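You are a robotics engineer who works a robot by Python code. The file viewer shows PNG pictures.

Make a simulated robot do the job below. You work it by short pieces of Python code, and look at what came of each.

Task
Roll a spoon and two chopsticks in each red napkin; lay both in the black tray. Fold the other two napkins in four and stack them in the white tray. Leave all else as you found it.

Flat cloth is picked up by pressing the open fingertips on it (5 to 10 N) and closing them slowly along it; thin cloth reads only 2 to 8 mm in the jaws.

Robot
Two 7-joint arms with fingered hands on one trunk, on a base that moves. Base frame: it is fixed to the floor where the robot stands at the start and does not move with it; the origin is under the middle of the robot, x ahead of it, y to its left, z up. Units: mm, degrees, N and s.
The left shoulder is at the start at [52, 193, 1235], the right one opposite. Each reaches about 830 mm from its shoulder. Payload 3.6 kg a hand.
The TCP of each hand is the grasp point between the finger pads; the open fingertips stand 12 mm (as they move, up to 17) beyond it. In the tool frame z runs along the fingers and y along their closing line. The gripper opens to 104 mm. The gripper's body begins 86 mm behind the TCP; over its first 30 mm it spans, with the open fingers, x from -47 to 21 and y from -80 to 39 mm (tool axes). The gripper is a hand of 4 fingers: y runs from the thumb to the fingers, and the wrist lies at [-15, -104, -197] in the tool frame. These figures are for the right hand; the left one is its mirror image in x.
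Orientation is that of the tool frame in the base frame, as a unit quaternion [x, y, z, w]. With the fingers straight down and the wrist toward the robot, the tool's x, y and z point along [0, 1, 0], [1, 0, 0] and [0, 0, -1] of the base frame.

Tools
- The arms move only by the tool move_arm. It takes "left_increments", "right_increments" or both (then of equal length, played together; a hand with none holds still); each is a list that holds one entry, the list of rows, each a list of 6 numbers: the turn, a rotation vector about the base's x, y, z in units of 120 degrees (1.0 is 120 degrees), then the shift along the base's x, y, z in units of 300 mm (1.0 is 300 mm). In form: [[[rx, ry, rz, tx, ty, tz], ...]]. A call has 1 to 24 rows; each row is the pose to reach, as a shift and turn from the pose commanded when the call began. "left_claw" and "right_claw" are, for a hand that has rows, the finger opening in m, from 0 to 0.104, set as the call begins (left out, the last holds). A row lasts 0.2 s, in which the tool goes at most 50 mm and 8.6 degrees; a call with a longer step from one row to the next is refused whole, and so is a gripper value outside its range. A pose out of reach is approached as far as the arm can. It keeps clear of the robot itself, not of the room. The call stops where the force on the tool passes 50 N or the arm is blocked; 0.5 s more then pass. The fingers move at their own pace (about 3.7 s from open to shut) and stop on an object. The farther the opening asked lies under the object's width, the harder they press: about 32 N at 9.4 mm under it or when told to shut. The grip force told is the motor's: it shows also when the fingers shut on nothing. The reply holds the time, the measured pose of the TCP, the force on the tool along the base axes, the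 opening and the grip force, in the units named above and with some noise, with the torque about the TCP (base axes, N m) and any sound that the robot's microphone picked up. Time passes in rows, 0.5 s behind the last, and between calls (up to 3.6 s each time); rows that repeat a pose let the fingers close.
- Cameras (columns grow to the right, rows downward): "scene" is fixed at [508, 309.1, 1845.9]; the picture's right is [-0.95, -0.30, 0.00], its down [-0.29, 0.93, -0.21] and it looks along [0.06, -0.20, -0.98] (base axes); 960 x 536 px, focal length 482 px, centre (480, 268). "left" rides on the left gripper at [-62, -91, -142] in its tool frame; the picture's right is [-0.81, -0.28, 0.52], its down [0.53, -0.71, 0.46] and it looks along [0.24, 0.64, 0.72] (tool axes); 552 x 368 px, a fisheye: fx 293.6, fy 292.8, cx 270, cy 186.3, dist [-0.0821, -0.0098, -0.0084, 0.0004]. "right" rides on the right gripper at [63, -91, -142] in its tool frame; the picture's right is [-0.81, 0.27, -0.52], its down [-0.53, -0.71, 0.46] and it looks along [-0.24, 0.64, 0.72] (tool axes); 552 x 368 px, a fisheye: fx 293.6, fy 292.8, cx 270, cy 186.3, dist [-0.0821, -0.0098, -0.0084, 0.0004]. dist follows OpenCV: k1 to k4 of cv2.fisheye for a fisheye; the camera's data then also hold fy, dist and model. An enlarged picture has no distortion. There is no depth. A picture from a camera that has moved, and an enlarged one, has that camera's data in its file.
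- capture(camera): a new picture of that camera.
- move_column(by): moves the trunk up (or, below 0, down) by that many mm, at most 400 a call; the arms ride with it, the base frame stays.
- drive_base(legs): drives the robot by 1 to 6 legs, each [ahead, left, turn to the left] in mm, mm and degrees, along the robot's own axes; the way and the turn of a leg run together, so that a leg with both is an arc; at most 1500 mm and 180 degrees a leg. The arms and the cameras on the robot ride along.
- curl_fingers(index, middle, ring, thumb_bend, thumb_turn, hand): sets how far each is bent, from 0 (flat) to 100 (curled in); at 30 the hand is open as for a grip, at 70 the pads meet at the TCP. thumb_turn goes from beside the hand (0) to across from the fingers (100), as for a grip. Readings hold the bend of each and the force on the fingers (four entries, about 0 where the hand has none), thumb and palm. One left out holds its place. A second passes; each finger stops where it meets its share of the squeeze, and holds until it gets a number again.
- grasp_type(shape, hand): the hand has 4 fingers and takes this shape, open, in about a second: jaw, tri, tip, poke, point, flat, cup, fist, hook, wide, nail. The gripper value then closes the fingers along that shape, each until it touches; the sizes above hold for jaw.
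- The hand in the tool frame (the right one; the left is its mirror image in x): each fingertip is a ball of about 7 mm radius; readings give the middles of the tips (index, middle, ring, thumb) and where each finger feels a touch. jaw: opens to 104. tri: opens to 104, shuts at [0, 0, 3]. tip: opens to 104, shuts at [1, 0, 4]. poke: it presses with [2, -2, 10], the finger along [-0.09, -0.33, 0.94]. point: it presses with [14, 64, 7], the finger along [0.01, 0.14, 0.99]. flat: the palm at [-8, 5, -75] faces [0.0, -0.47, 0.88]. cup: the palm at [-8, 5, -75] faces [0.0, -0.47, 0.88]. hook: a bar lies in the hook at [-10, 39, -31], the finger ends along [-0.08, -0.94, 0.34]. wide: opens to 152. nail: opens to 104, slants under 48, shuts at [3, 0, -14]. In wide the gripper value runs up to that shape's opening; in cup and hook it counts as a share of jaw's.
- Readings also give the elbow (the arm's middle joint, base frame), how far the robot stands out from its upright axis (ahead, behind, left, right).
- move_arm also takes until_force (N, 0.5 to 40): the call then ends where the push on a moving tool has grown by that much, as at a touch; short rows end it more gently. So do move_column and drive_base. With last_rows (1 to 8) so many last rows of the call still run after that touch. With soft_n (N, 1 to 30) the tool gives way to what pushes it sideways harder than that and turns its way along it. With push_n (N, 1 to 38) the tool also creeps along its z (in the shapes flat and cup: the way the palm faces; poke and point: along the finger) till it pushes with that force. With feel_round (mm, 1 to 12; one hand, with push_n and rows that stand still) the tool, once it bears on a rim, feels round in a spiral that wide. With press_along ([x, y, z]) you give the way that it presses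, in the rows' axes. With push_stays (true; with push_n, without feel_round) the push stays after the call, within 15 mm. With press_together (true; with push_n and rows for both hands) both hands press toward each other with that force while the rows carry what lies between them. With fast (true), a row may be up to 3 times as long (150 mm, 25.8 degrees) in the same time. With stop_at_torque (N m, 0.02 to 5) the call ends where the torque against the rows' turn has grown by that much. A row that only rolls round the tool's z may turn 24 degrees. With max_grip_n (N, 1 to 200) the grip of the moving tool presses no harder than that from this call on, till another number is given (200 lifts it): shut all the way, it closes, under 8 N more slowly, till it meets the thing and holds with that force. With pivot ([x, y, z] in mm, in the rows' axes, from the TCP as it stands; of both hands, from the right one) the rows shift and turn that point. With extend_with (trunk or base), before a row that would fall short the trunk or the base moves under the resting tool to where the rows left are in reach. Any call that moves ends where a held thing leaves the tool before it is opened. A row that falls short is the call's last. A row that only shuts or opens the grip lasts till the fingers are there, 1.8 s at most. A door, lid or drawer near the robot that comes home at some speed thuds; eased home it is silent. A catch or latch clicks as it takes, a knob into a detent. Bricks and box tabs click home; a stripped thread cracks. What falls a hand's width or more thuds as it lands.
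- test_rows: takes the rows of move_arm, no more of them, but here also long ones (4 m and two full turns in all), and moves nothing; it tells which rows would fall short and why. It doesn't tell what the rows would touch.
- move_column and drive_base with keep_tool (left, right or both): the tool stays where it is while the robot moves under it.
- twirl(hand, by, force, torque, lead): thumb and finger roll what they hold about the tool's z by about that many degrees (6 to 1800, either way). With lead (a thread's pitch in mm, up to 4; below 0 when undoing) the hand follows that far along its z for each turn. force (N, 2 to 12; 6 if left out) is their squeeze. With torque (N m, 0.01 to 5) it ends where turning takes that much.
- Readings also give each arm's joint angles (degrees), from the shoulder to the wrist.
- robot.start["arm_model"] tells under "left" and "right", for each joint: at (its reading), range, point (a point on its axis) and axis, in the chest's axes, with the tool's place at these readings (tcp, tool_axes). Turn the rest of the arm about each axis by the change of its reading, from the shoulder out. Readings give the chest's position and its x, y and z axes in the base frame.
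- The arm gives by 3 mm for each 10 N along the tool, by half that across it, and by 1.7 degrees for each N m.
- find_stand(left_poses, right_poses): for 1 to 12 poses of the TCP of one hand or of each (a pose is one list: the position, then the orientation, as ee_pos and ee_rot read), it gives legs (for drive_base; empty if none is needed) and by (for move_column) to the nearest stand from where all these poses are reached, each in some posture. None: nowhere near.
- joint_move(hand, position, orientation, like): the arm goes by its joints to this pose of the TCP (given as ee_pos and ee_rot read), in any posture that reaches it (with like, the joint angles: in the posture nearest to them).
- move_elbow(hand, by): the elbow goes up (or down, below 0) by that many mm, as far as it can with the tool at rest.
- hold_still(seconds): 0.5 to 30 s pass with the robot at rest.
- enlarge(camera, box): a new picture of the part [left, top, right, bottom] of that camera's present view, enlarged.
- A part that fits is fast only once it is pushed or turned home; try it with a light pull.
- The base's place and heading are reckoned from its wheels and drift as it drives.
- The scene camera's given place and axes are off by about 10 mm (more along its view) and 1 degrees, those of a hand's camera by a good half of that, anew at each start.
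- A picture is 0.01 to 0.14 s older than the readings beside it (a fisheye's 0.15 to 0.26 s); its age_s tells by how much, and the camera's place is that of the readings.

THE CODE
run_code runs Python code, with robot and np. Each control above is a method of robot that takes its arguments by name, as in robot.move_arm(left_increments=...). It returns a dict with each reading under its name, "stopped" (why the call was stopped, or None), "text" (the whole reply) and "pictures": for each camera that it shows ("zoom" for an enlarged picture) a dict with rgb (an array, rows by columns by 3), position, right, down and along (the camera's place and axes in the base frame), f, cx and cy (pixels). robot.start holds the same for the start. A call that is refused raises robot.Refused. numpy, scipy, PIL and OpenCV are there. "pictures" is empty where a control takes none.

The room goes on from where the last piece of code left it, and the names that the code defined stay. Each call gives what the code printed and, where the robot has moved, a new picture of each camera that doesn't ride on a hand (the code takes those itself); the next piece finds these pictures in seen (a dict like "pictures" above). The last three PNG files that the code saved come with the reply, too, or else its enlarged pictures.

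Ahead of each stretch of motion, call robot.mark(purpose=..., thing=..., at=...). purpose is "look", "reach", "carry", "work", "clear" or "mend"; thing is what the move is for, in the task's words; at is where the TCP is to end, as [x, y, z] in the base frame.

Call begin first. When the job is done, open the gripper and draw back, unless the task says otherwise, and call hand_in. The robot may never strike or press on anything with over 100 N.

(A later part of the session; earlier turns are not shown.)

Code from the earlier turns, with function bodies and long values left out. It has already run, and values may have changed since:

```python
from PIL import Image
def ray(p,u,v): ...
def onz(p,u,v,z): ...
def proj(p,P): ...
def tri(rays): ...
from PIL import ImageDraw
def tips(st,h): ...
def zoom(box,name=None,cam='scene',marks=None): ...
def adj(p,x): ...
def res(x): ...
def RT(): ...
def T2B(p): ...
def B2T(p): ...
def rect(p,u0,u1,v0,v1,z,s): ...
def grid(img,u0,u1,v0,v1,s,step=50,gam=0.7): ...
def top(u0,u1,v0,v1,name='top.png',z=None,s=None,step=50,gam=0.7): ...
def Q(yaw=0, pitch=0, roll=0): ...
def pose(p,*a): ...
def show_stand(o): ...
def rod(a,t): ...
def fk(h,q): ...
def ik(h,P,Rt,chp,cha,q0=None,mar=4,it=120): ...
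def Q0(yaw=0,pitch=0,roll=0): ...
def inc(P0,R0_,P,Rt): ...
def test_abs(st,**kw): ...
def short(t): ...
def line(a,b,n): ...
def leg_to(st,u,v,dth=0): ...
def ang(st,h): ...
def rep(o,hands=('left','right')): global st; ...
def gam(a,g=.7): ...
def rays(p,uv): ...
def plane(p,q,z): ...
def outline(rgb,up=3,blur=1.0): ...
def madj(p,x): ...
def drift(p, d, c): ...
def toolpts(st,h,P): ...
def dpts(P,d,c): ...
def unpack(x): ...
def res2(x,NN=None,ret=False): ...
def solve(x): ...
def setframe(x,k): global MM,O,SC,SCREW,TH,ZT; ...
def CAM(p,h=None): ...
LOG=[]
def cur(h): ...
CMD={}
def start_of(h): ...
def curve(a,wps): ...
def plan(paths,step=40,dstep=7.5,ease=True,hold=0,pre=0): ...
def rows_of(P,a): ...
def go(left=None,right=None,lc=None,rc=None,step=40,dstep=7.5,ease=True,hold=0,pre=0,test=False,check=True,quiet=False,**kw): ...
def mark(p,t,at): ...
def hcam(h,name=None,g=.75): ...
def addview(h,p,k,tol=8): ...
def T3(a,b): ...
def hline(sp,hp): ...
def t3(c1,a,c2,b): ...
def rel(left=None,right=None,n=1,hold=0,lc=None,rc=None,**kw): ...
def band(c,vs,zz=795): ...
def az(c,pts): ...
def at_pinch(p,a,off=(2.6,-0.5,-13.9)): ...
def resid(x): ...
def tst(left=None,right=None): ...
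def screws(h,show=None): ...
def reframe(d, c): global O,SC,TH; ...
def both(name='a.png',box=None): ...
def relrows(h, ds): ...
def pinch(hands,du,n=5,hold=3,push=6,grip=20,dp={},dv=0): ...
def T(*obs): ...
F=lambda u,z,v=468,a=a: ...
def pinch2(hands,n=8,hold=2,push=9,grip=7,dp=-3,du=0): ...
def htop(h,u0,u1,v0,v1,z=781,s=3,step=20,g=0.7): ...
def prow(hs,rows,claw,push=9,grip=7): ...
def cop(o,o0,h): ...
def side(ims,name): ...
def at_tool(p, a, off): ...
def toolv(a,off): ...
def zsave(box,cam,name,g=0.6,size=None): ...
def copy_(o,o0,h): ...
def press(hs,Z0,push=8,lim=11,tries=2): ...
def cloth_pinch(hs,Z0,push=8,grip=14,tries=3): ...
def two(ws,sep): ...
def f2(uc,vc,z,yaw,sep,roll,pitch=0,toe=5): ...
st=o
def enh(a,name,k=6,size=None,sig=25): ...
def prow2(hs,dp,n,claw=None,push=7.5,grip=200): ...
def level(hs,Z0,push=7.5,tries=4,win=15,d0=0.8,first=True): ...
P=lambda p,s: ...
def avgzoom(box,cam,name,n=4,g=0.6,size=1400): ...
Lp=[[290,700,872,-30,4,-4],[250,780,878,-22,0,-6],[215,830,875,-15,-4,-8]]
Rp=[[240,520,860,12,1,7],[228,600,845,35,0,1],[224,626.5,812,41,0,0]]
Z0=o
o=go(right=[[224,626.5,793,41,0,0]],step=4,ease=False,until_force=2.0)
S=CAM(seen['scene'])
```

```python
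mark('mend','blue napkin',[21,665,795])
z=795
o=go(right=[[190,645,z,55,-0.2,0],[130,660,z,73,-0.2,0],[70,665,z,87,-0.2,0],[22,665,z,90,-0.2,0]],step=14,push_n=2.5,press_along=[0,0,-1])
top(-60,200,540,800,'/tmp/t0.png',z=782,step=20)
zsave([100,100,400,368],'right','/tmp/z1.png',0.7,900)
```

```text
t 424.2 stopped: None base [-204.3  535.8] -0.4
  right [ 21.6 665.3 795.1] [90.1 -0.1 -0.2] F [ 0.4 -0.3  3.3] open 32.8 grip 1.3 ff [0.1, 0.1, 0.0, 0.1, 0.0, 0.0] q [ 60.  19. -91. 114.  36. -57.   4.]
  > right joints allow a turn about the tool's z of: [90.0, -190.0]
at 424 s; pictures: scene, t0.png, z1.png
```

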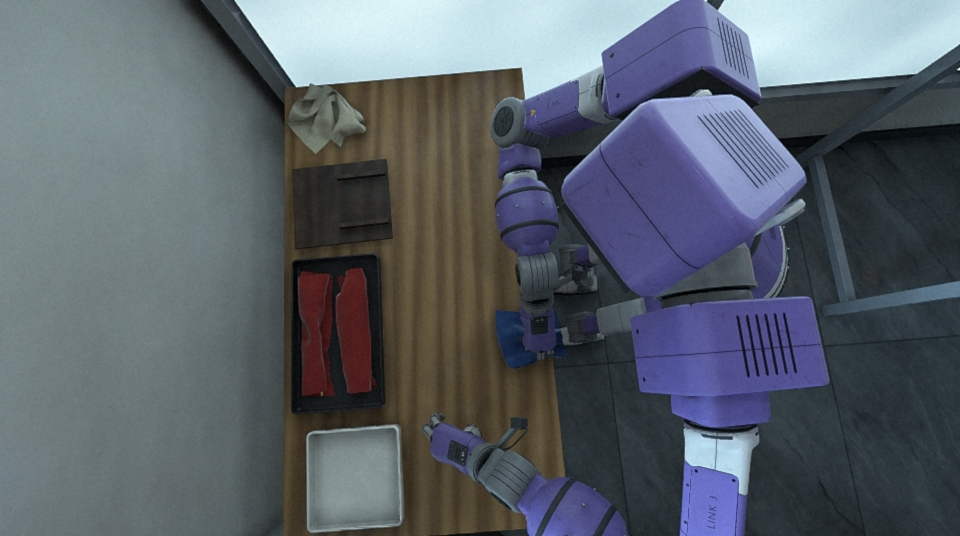

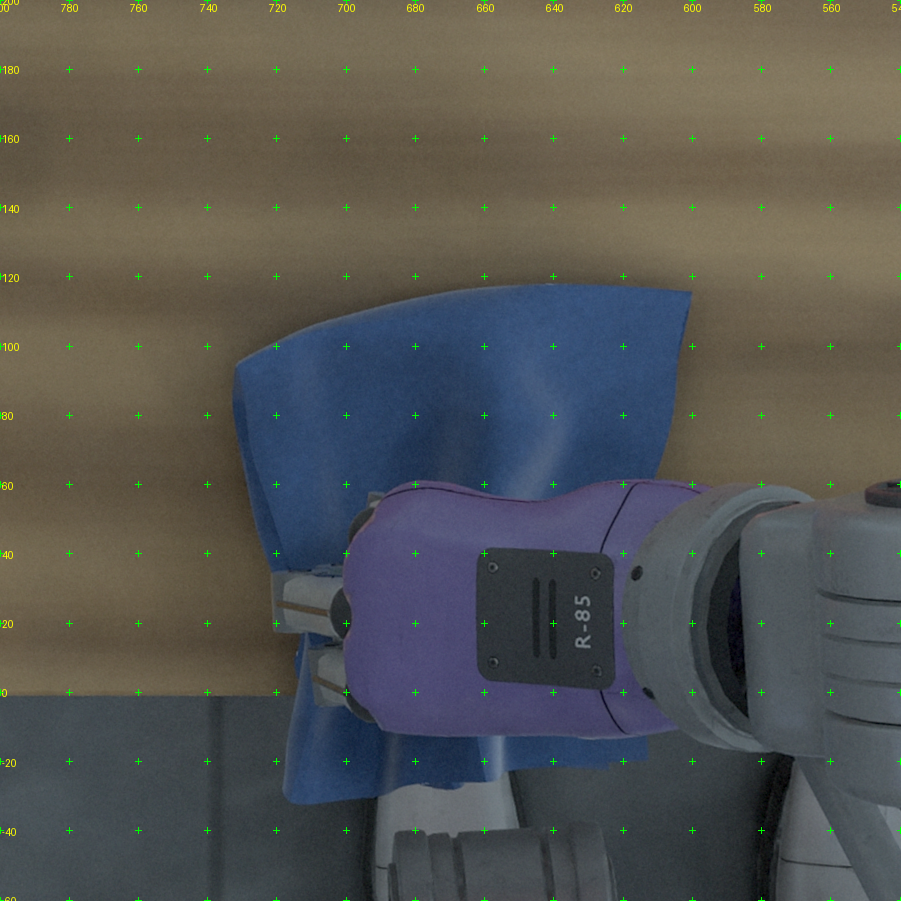

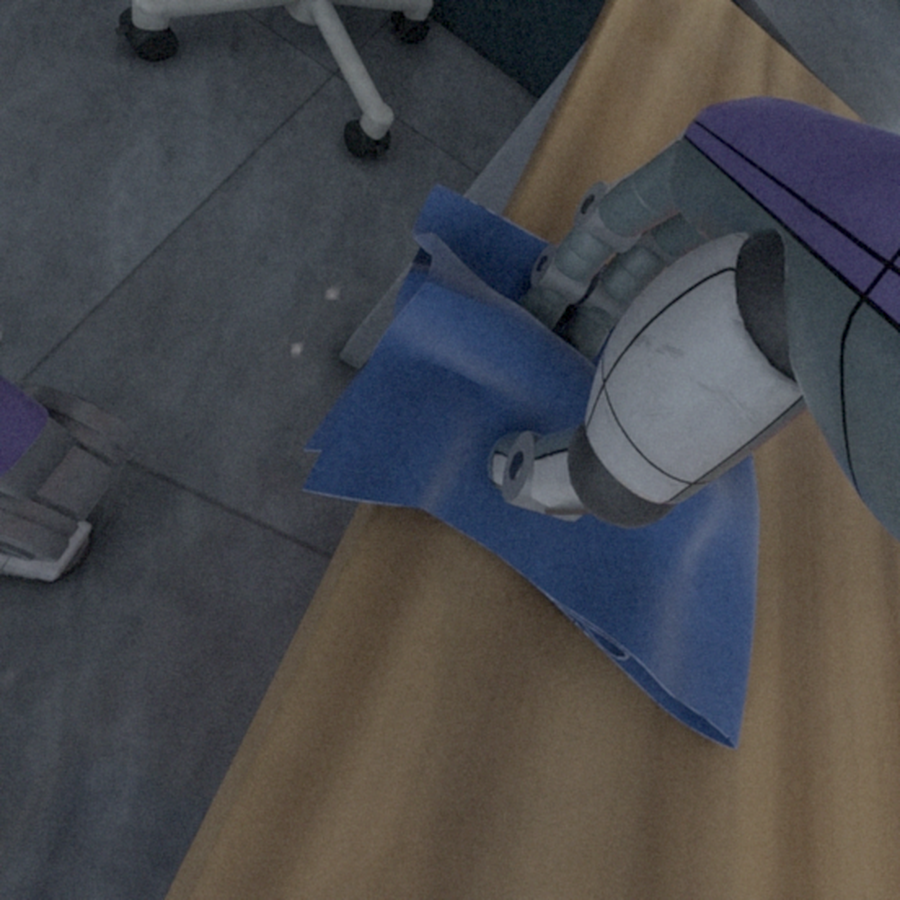

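```python
a={'right_increments':relrows('right',[[0,0,0,0,0]]*6),'right_claw':0.064}
o=robot.move_arm(**a,push_n=2.5,press_along=[0,0,-1]);LOG.append(o);rep(o,['right']);CMD.pop('right',None)
print(o['right_fingertips'])
top(-60,200,540,800,'/tmp/t0.png',z=782,step=20)
zsave([100,100,400,368],'right','/tmp/z1.png',0.7,900)
```

```text
t 426.5 stopped: None base [-204.4  535.8] -0.4
  right [ 21.7 665.6 794.3] [90.  -0.2 -0.2] F [-0.8  0.8  2.5] open 42.8 grip 1.2 ff [0.0, 0.0, 0.0, 0.0, 0.1, 0.0] q [ 60.  19. -91. 114.  36. -56.   4.]
  > right joints allow a turn about the tool's z of: [90.0, -190.0]
[[8.4, 28.1, 3.7], [-9.2, 29.1, 3.3], [-24.8, -6.7, -60.0], [-0.4, -27.7, 2.0]]
at 427 s; pictures: scene, t0.png, z1.png
```

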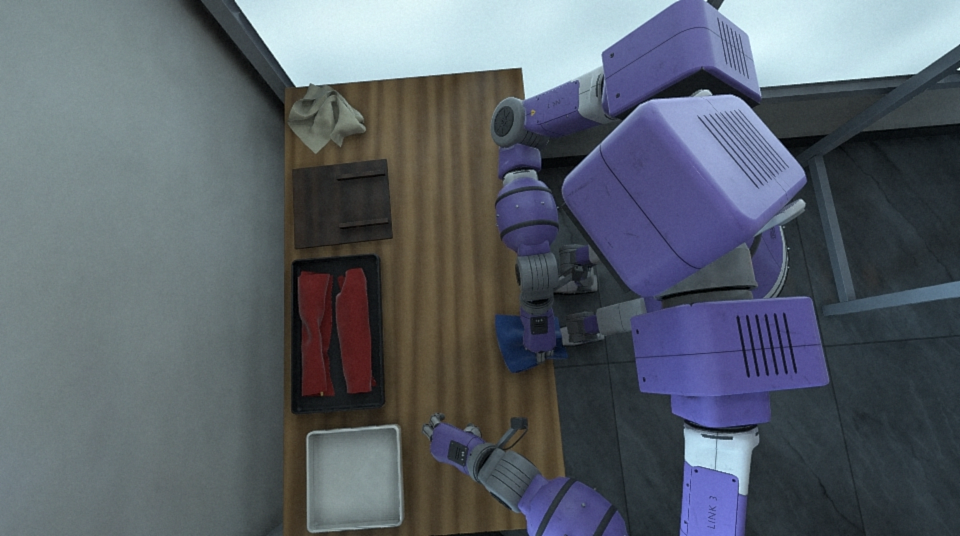

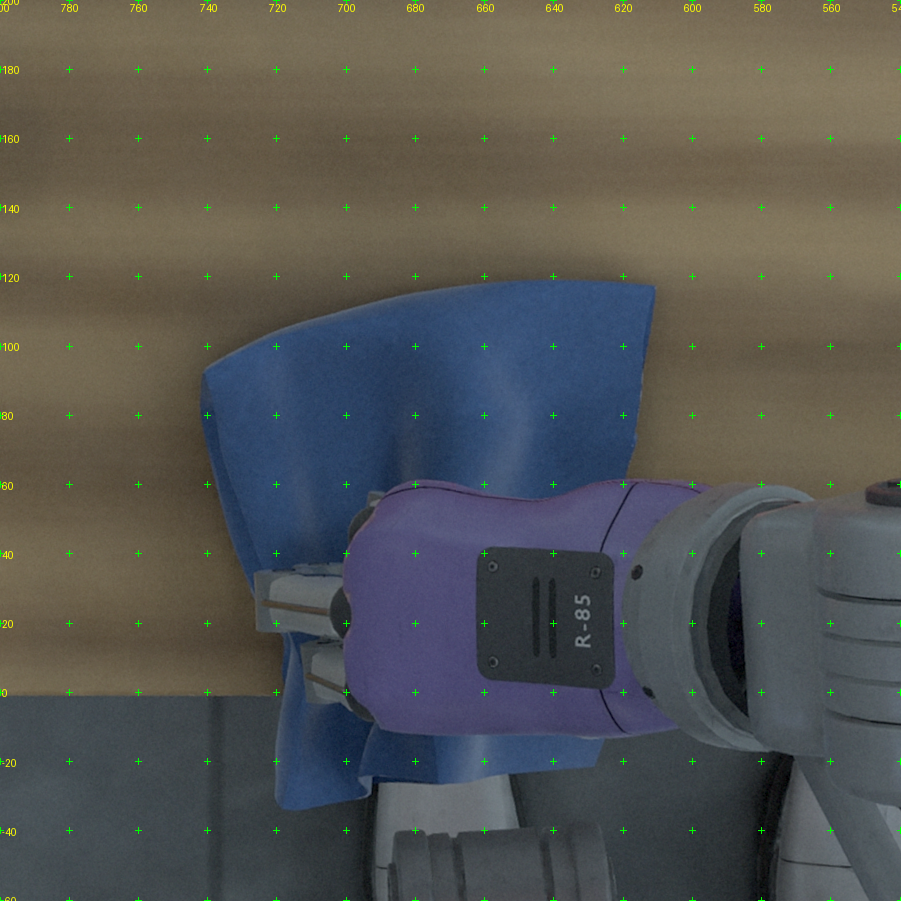

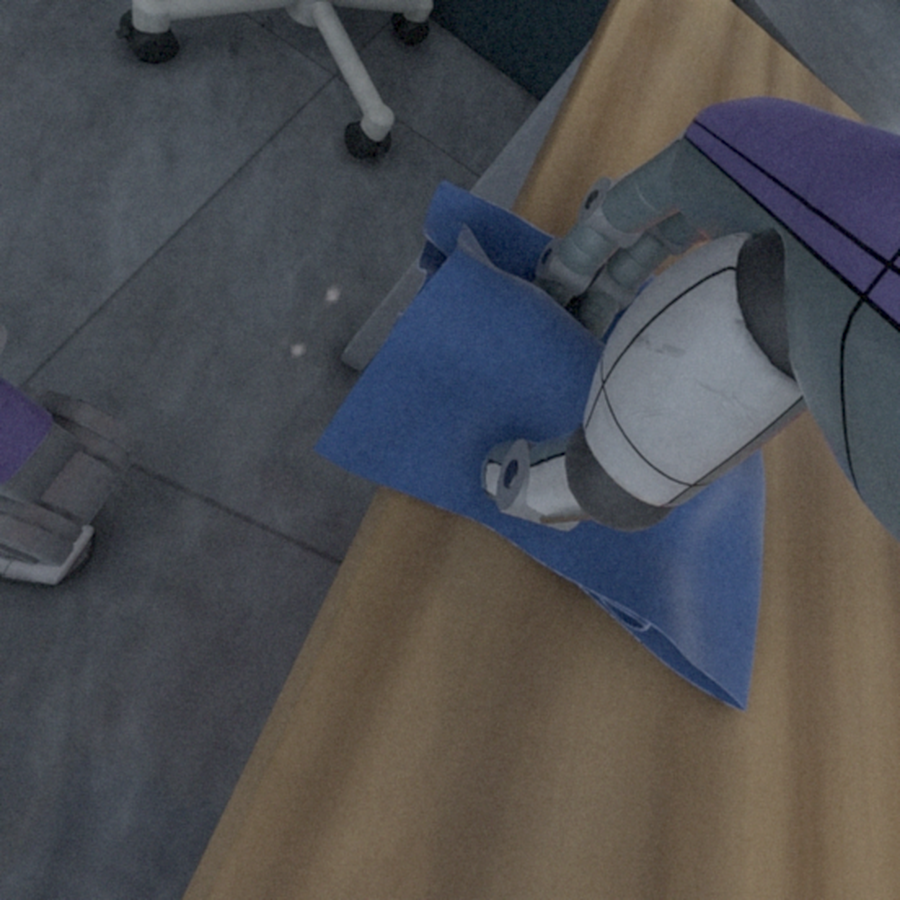

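```python
mark('clear','blue napkin',[60,600,860])
o=go(right=[[22,665,812,90,0,0],[30,655,838,85,-2,0],[80,590,865,55,-8,3]],rc=50,step=16)
top(-60,200,540,800,'/tmp/t0.png',z=782,step=20)
zsave([60,100,400,368],'right','/tmp/z1.png',0.7,900)
```

```text
t 429.7 stopped: None base [-204.3  535.8] -0.4
  right [ 80.5 589.2 864.2] [55.2 -8.3  3.3] F [-0.1  0.  -0.2] open 50.0 grip 0.0 ff [0.0, 0.1, 0.1, 0.0, 0.0, 0.0] q [ 49.  36. -74. 134.  18. -62.  32.]
  > right joints allow a turn about the tool's z of: [80.0, -260.0]
at 430 s; pictures: scene, t0.png, z1.png
```

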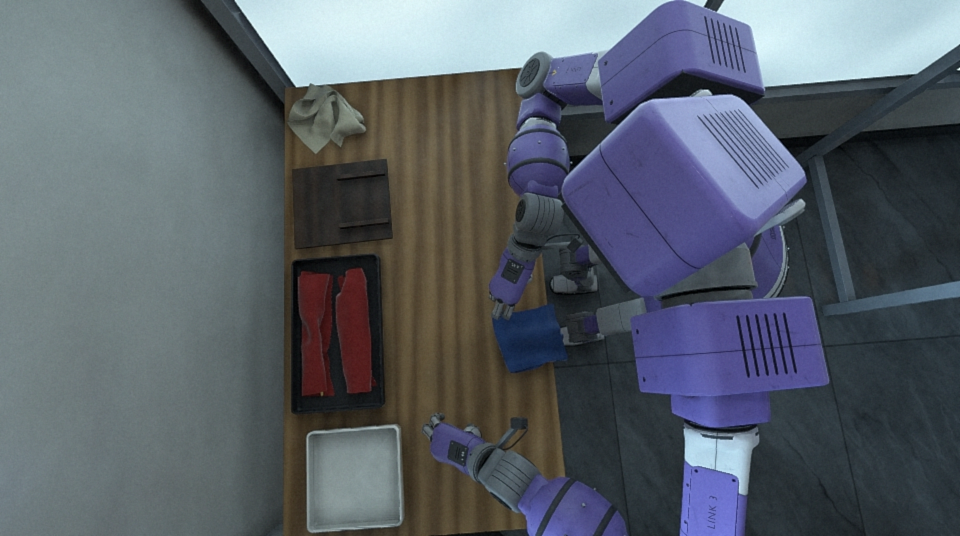

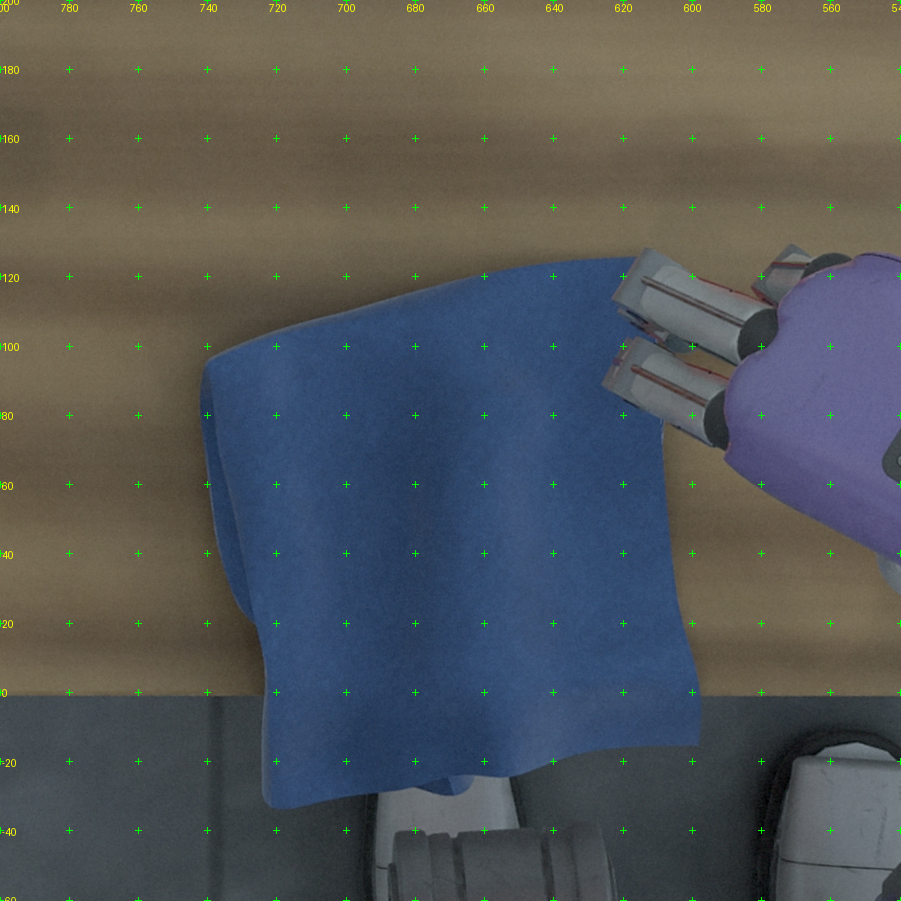

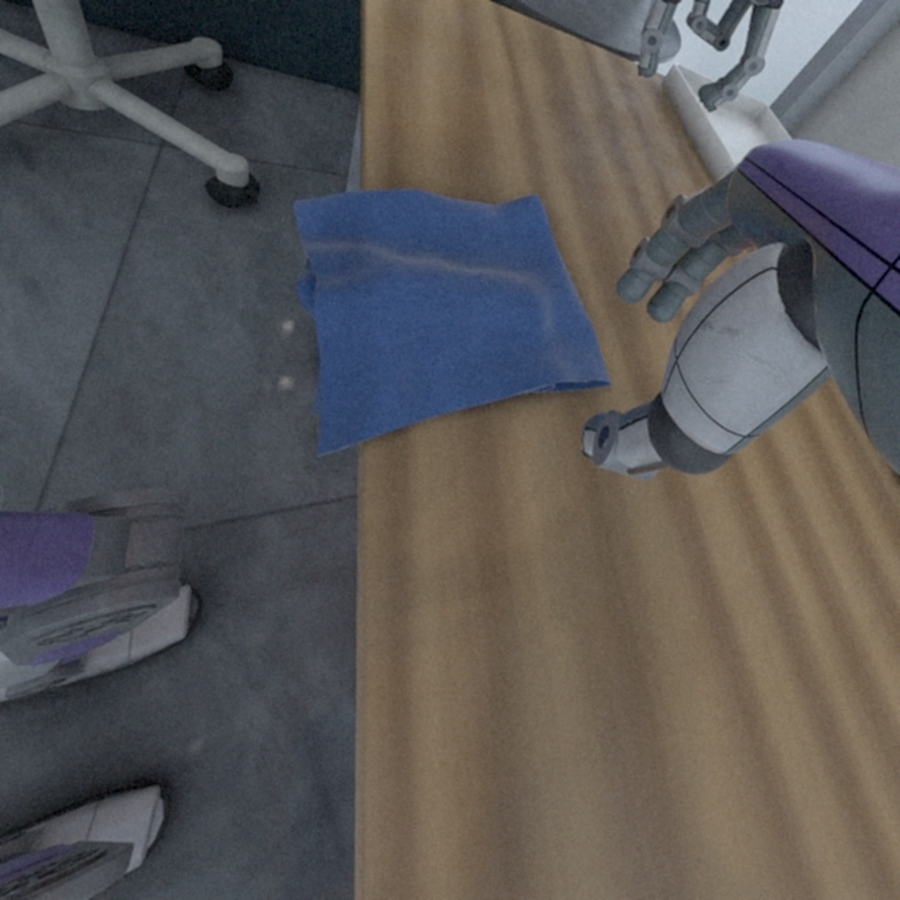

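```python
mark('reach','blue napkin',[-115,713,864])
print(st['stands out'])
o=robot.drive_base(legs=[leg_to(st,-400,660)]);rep(o);CMD.clear()
for h in('left','right'): screws(h)
Lg=[[-10,850,860,-15,-22,-4],[-45,760,815,-14,-42,0],[-50,725,790,-13,-50,0]]
Rg=[[-105,660,850,35,-22,2],[-70,610,815,18,-42,0],[-50,600,790,13,-50,0]]
go(left=Lg+[[-8,703,784,-13,-50,0]],right=Rg+[[-8,625,784,13,-50,0]],step=30,test=True)
```

```text
[480.0, 260.0, 570.0, 420.0]
t 431.8 stopped: None base [-402.9  657.5] 0.5
  left [ 13.  957.4 874.6] [-14.3  -3.7  -7.8] F [ 0.1 -0.  -0.3] open 44.3 grip 0.0 ff [0.0, 0.1, 0.0, 0.1, 0.1, 0.0] q [ 33.  82. -41. 118.  52. -29.  34.]
  right [-118.5  714.5  864.2] [56.1 -8.2  3.2] F [-0.4  0.1 -0.4] open 50.0 grip 0.1 ff [0.0, 0.0, 0.1, 0.0, 0.0, 0.0] q [ 49.  36. -74. 134.  18. -62.  32.]
right seen - told [-2.2 -0.4  0. ] score 6.0 at [-117.5  679.7  984.1]
12 rows: every row is in reach
at 432 s; pictures: scene, 1409_zoom.png
```

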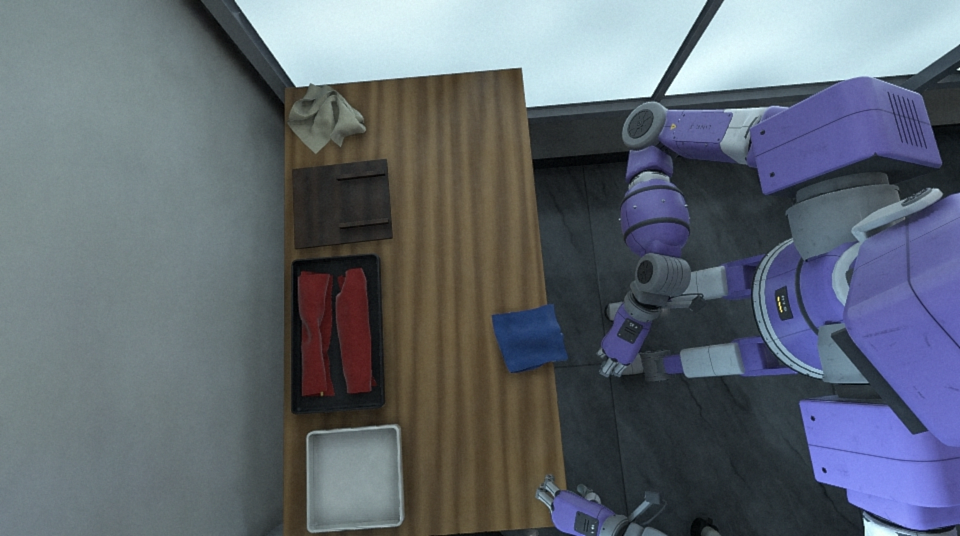

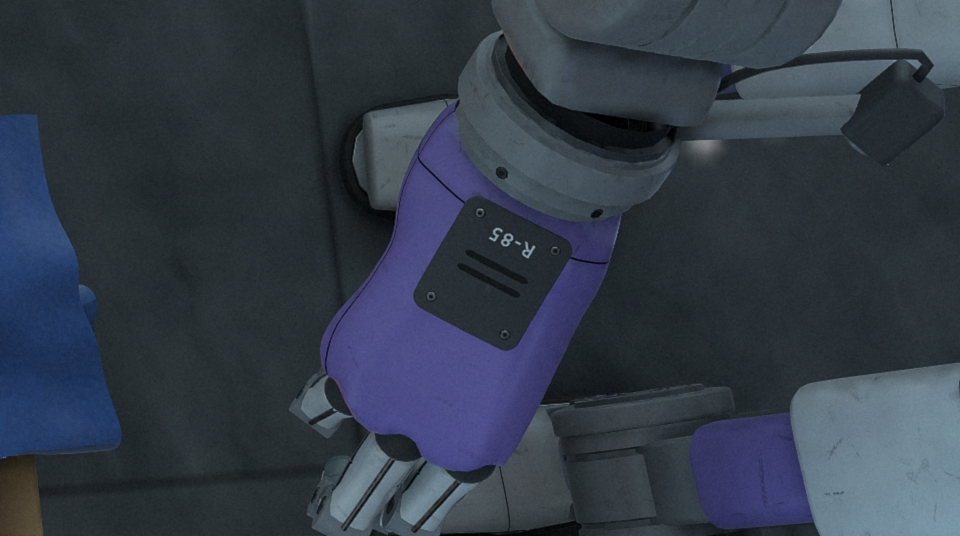

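```python
mark('reach','blue napkin',[-62,610,785])
Lg=[[-15,860,862,-15,-22,-4],[-60,770,815,-14,-42,0],[-66,722,785,-13,-50,0]]
Rg=[[-110,665,848,35,-22,2],[-85,620,812,18,-42,0],[-62,612,785,13,-50,0]]
o=go(left=Lg,right=Rg,step=28,lc=45,rc=45,hold=1)
both('/tmp/a.png')
top(-260,140,520,820,'/tmp/t0.png',z=782,step=20)
```

```text
t 434.7 stopped: None base [-403.4  657.7] 0.5
  left [-65.8 721.4 785.6] [-13.  -50.1   0. ] F [ 0.2 -0.9 -0.6] open 44.3 grip 0.0 ff [0.0, 0.0, 0.0, 0.0, 0.1, 0.0] q [  -5.   24.  -38.  104. -118.  -34.  125.]
  right [-62.3 611.7 785.3] [ 13.  -50.2  -0.1] F [-0.2  0.2 -0.2] open 46.1 grip 0.1 ff [0.0, 0.0, 0.0, 0.0, 0.0, 0.0] q [   7.   31.  -56.  103. -100.  -49.  115.]
  > left joints allow a turn about the tool's z of: [270.0, -10.0]
  > right joints allow a turn about the tool's z of: [30.0, -60.0]
at 435 s; pictures: scene, a.png, t0.png
```

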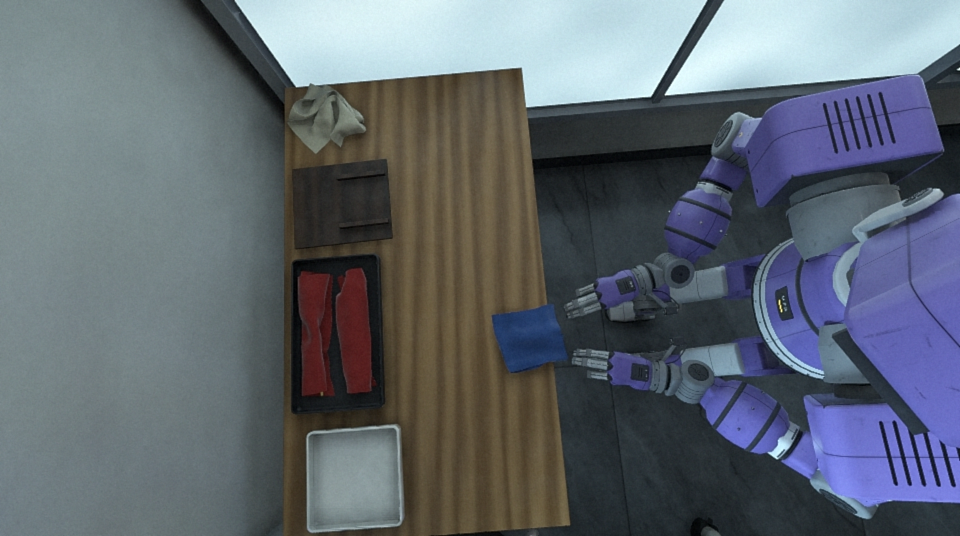

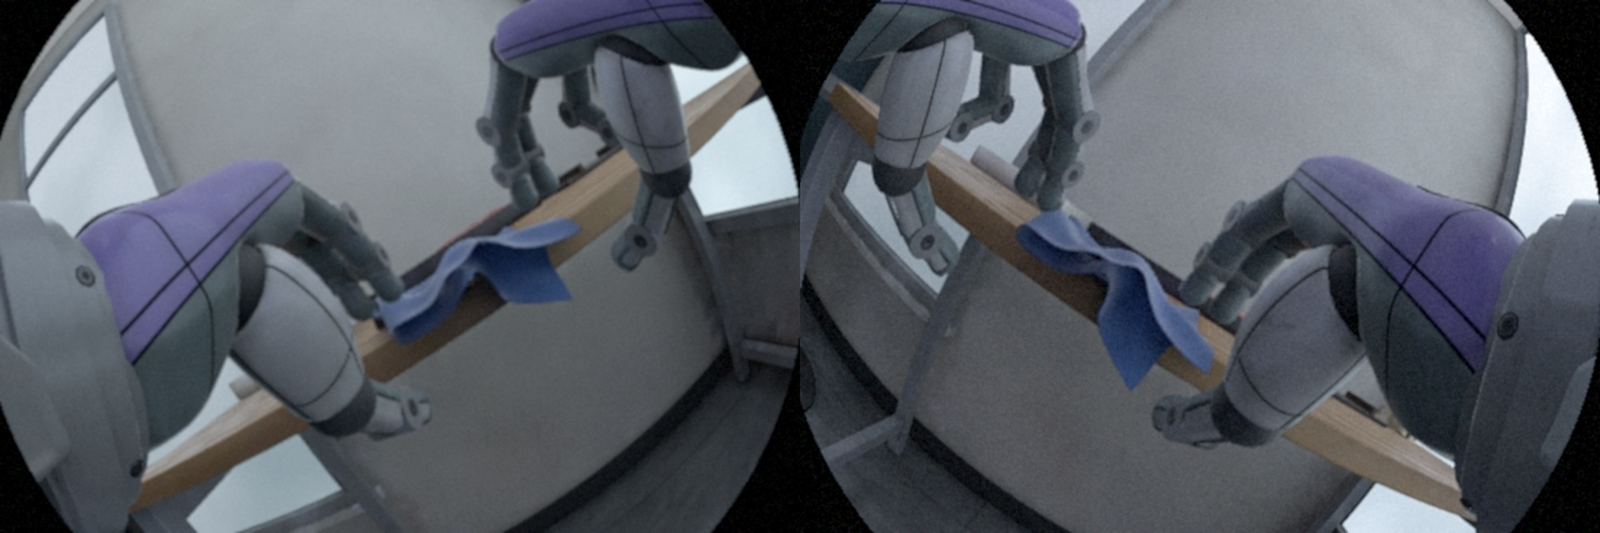

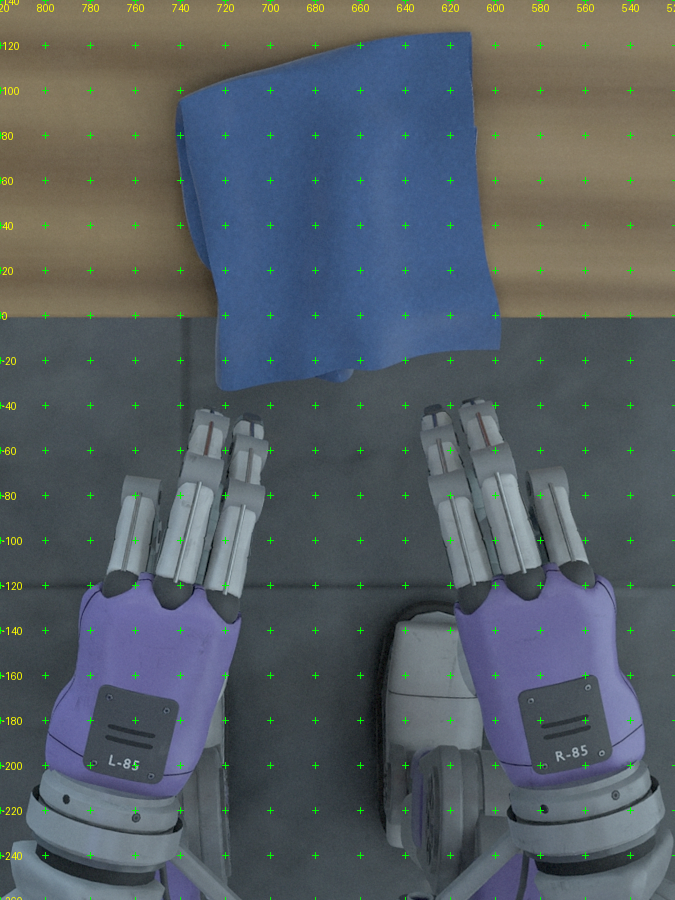

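```python
ZL=avgzoom([250,120,410,260],'left','/tmp/z1.png',n=2,size=1104)
ZR=avgzoom([135,130,295,280],'right','/tmp/z2.png',n=2,size=1104)
cL=CAM(ZL,'left');cR=CAM(ZR,'right')
def overlay(c,name,pts,size=1104,g=0.6):
    im=Image.fromarray(gam(c['rgb'],g));s=size/im.width;im=im.resize((size,int(im.height*s)),Image.LANCZOS);d=ImageDraw.Draw(im)
    for (x_,y_) in proj(c,T2B(np.array(pts,float)))*s: d.ellipse([x_-2,y_-2,x_+2,y_+2],fill=(0,255,0))
    im.save(name)
E=[[0,v,779.4] for v in range(560,780,10)]+[[0,v,754.4] for v in range(560,780,10)]
overlay(cL,'/tmp/z1.png',E);overlay(cR,'/tmp/z2.png',E)
```

```text
at 435 s; pictures: z1.png, z2.png
```

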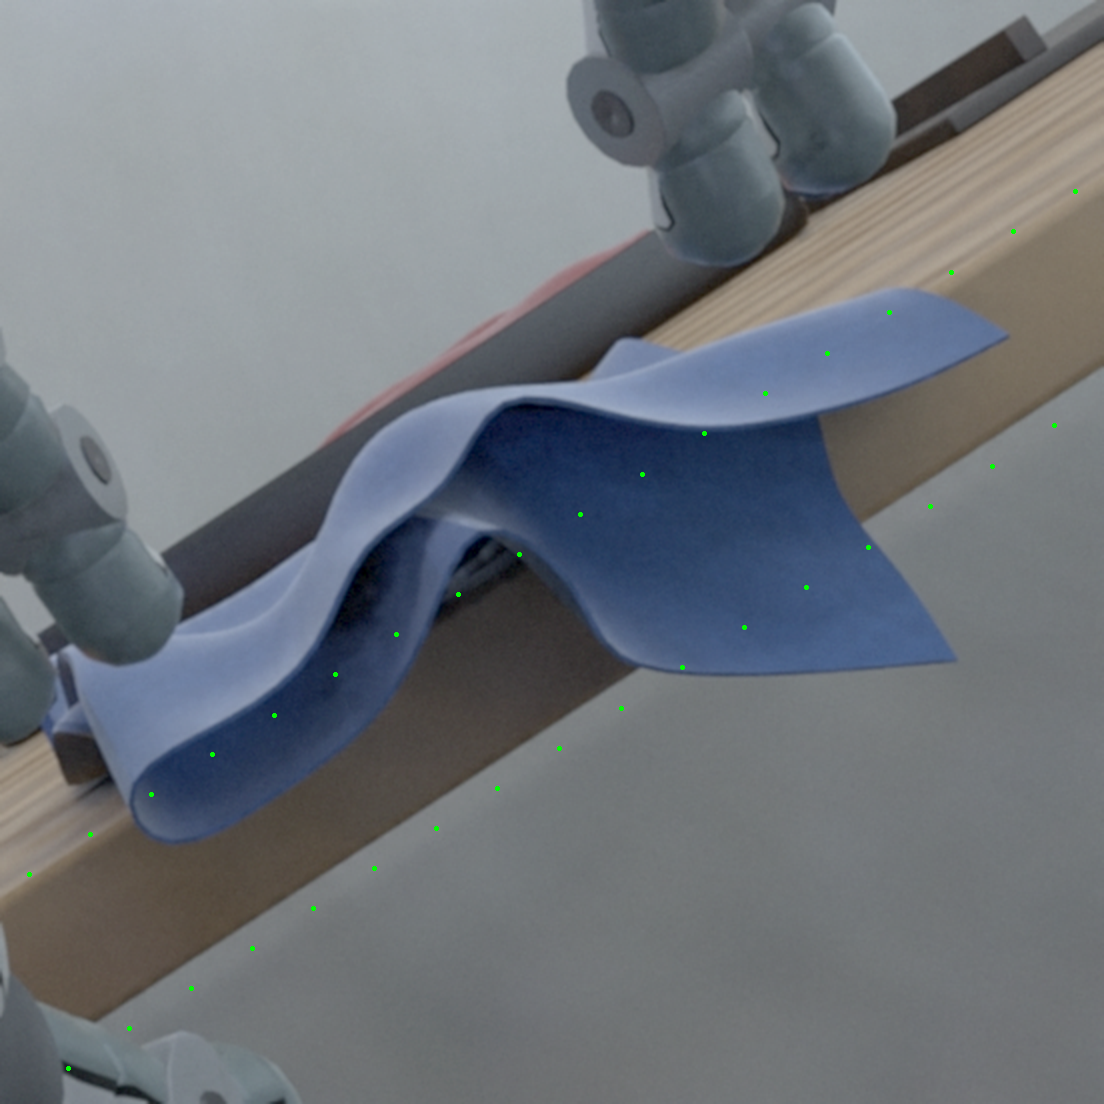

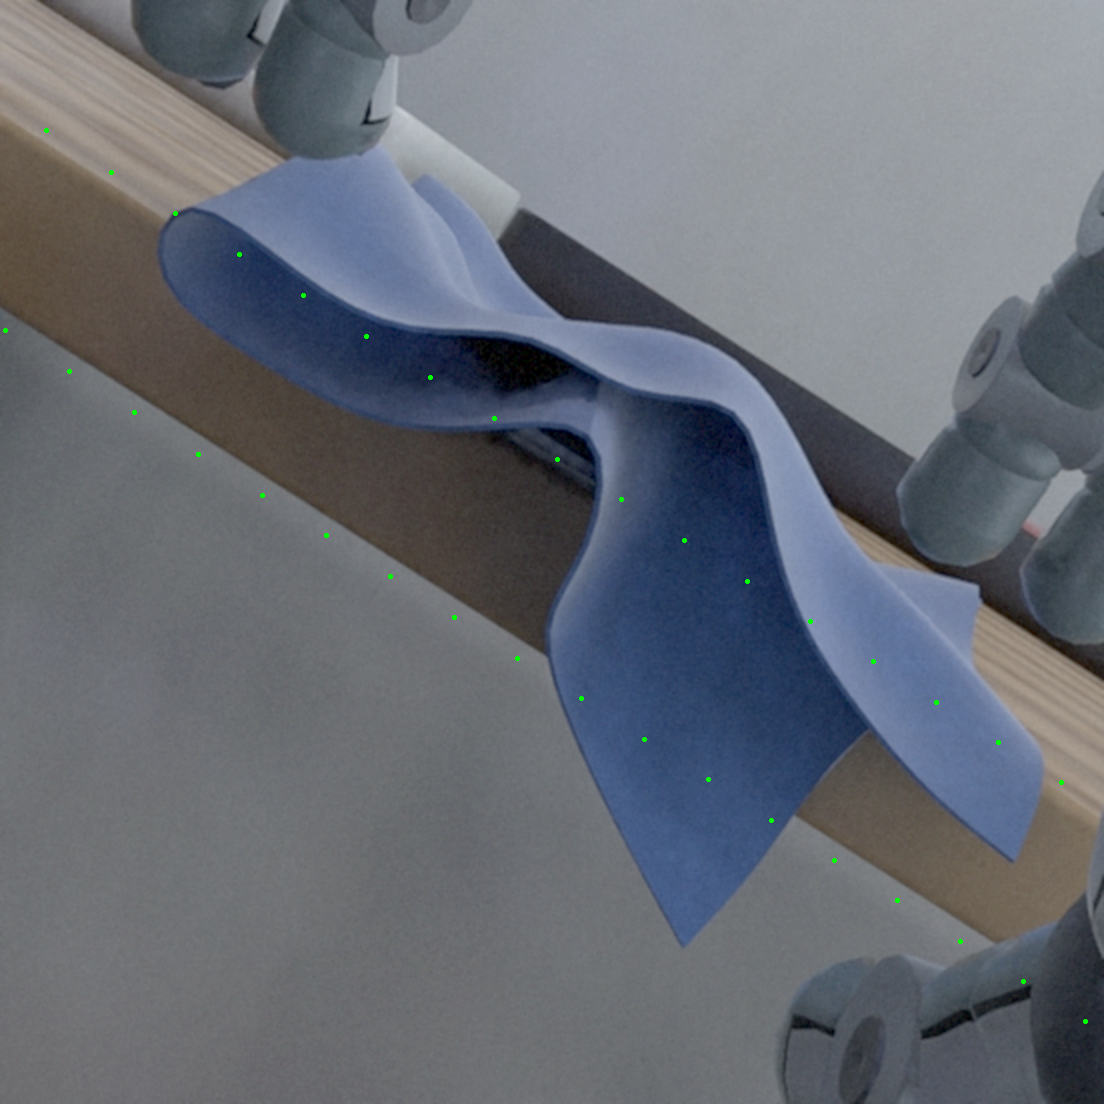

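```python
H=lambda p:(p[0]/2,p[1]/2)
for nm,a,b in(('A',(1009,336),(1013,861)),('B',(957,660),(684,946)),('loop',(133,805),(160,245)),('topridge',(520,402),(738,412)),('botridge',(485,528),(590,435)),('botlow',(630,665),(549,635))):
    print(nm,t3(cL,H(a),cR,H(b)))
def onu(c,px,py,u):
    o_,d_=ray(c,px,py);o1=B2T(o_);d1=RT().inv().apply(d_);return o1+d1*(u-o1[0])/d1[0]
for u in(-8,-4,0): print(u,onu(cL,*H((820,418)),u).round(1),onu(cR,*H((868,730)),u).round(1),onu(cL,*H((905,288)),u).round(1),onu(cR,*H((1043,765)),u).round(1))
print([B2T(p) for p in tips(st,'right')],[B2T(p) for p in tips(st,'left')])
```

```text
A (array([ -5.8, 591. , 768.4]), [0.4, 0.4])
B (array([ -8.5, 621.3, 737.2]), [0.4, 0.4])
loop (array([-21.9, 720.7, 779.8]), [2.2, 2.2])
topridge (array([-17.3, 652. , 797.8]), [0.4, 0.4])
botridge (array([-21.4, 665.2, 786.6]), [0.3, 0.3])
botlow (array([ -9. , 657.4, 760.7]), [0.3, 0.3])
-8 [ -8.  618.5 773.7] [ -8.  616.3 772.5] [ -8.  599.8 781.9] [ -8.  594.8 780.9]
-4 [ -4.  617.1 773.2] [ -4. 616. 772.] [ -4.  598.1 781.5] [ -4.  594.1 780.5]
0 [  0.  615.8 772.6] [  0.  615.7 771.4] [  0.  596.4 781.1] [  0.  593.4 780.1]
[array([-43.5, 624.4, 804.9]), array([-39.4, 608.1, 805.3]), array([-102.1,  577.6,  815.4]), array([-79.6, 607.7, 759.8])] [array([-47.4, 707.6, 805.1]), array([-42.8, 725.2, 805.1]), array([-105.5,  756.3,  815.4]), array([-83.5, 725.1, 759.8])]
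at 435 s; pictures: none, as the robot has not moved
```

```python
mark('reach','blue napkin',[5,608,781])
o=go(left=[[-40,712,785,-13,-50,0],[-12,705,786,-13,-50,0]],right=[[-25,606,780,13,-50,0],[5,607.5,780,13,-50,0]],step=16,hold=1)
both('/tmp/a.png',[135,130,380,330])
top(-100,100,560,760,'/tmp/t0.png',z=782,step=20)
print([B2T(p) for p in tips(st,'right')],[B2T(p) for p in tips(st,'left')])
```

```text
t 436.3 stopped: None base [-403.4  657.7] 0.5
  left [-11.7 705.4 786.1] [-13.2 -50.    0.2] F [ 0.  -0.8 -0.9] open 44.3 grip 0.0 ff [0.1, 0.0, 0.0, 0.1, 0.0, 0.1] q [   2.   19.  -36.  100. -113.  -28.  120.]
  right [  5.4 607.5 779.5] [ 12.8 -50.1   0.1] F [-0.6 -0.7  0.2] open 46.1 grip 0.2 ff [0.1, 0.1, 0.1, 0.0, 0.0, 0.1] q [ 15.  28. -53.  97. -96. -43. 116.]
  > left joints allow a turn about the tool's z of: [290.0, -20.0]
  > right joints allow a turn about the tool's z of: [60.0, -50.0]
[array([ 24.2, 620. , 799.1]), array([ 28.3, 603.7, 799.4]), array([-34.4, 573.3, 809.6]), array([-12. , 603.5, 754. ])] [array([  6.7, 691.5, 805.6]), array([ 11.4, 709.1, 805.5]), array([-51.4, 740.3, 816. ]), array([-29.5, 709.2, 760.3])]
at 436 s; pictures: scene, a.png, t0.png
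```

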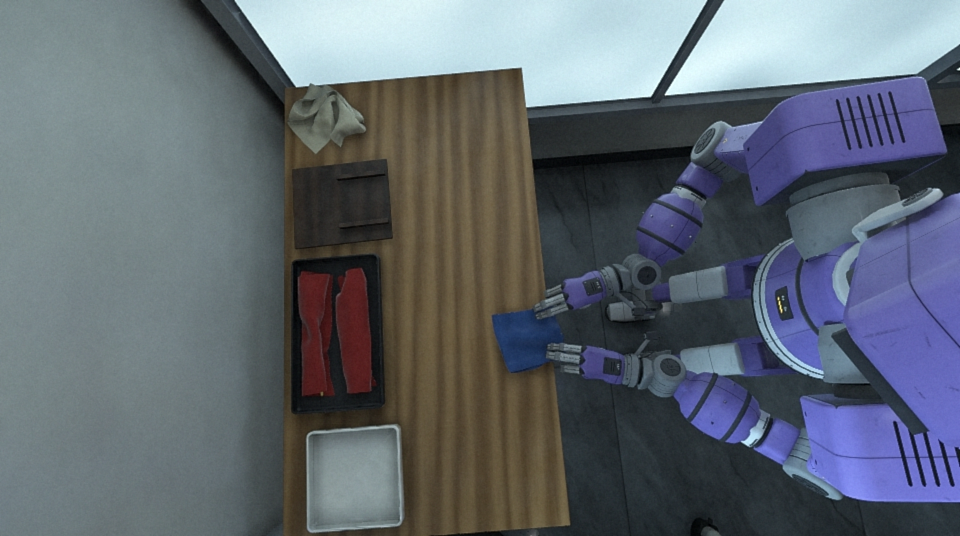

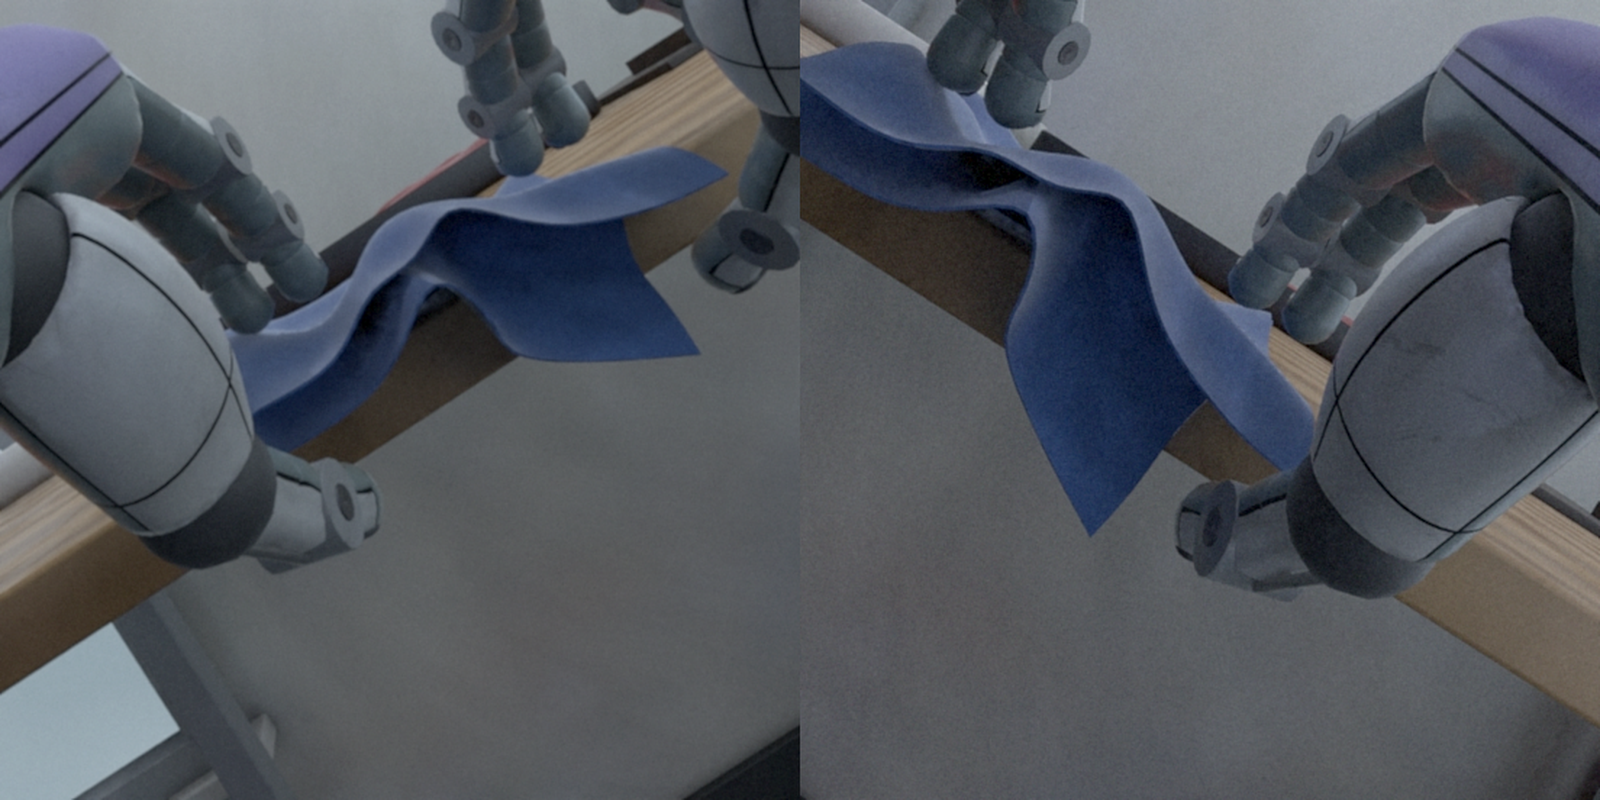

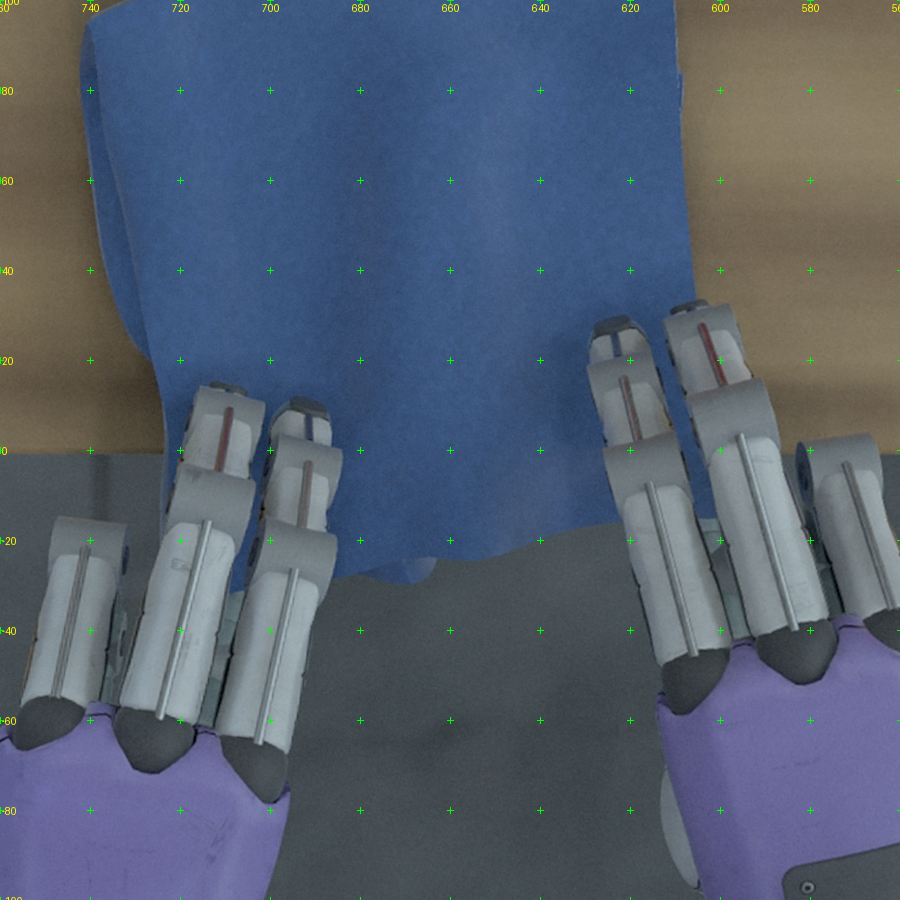

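```python
mark('work','blue napkin',[-8,604.5,788])
o=go(left=[[-19,706.5,787,-13,-50,0]],right=[[-8,604.5,788,13,-50,0]],step=2.6,ease=False,hold=3,lc=0,rc=0,max_grip_n=10)
both('/tmp/a.png',[135,130,380,330])
top(-100,140,560,760,'/tmp/t0.png',z=782,step=20)
print([B2T(p) for p in tips(st,'right')],[B2T(p) for p in tips(st,'left')])
```

```text
t 438.6 stopped: None base [-403.4  657.7] 0.5
  left [-18.6 706.3 786.6] [-12.9 -50.   -0.1] F [-0.  -0.9 -0.6] open 0.0 grip 5.5 ff [0.0, 0.0, 0.0, 0.0, 0.0, 0.1] q [   0.   18.  -35.  101. -115.  -28.  121.]
  right [ -7.9 603.9 787.9] [ 13.  -50.2  -0.1] F [-0.2  0.2 -0.1] open 0.0 grip 0.1 ff [0.0, 0.0, 0.2, 0.0, 0.0, 0.0] q [ 12.  30. -52. 101. -95. -44. 114.]
  > left joints allow a turn about the tool's z of: [280.0, -20.0]
  > right joints allow a turn about the tool's z of: [60.0, -290.0]
[array([ -1.7, 613.8, 790.5]), array([ -0.2, 596.5, 788.1]), array([-47.7, 569.8, 818. ]), array([ -9.5, 604.1, 780.2])] [array([-16.7, 695.3, 785.8]), array([ -9.6, 712.8, 787.2]), array([-58.2, 741.3, 816.4]), array([-20.5, 708.1, 776.7])]
at 440 s; pictures: scene, a.png, t0.png
```

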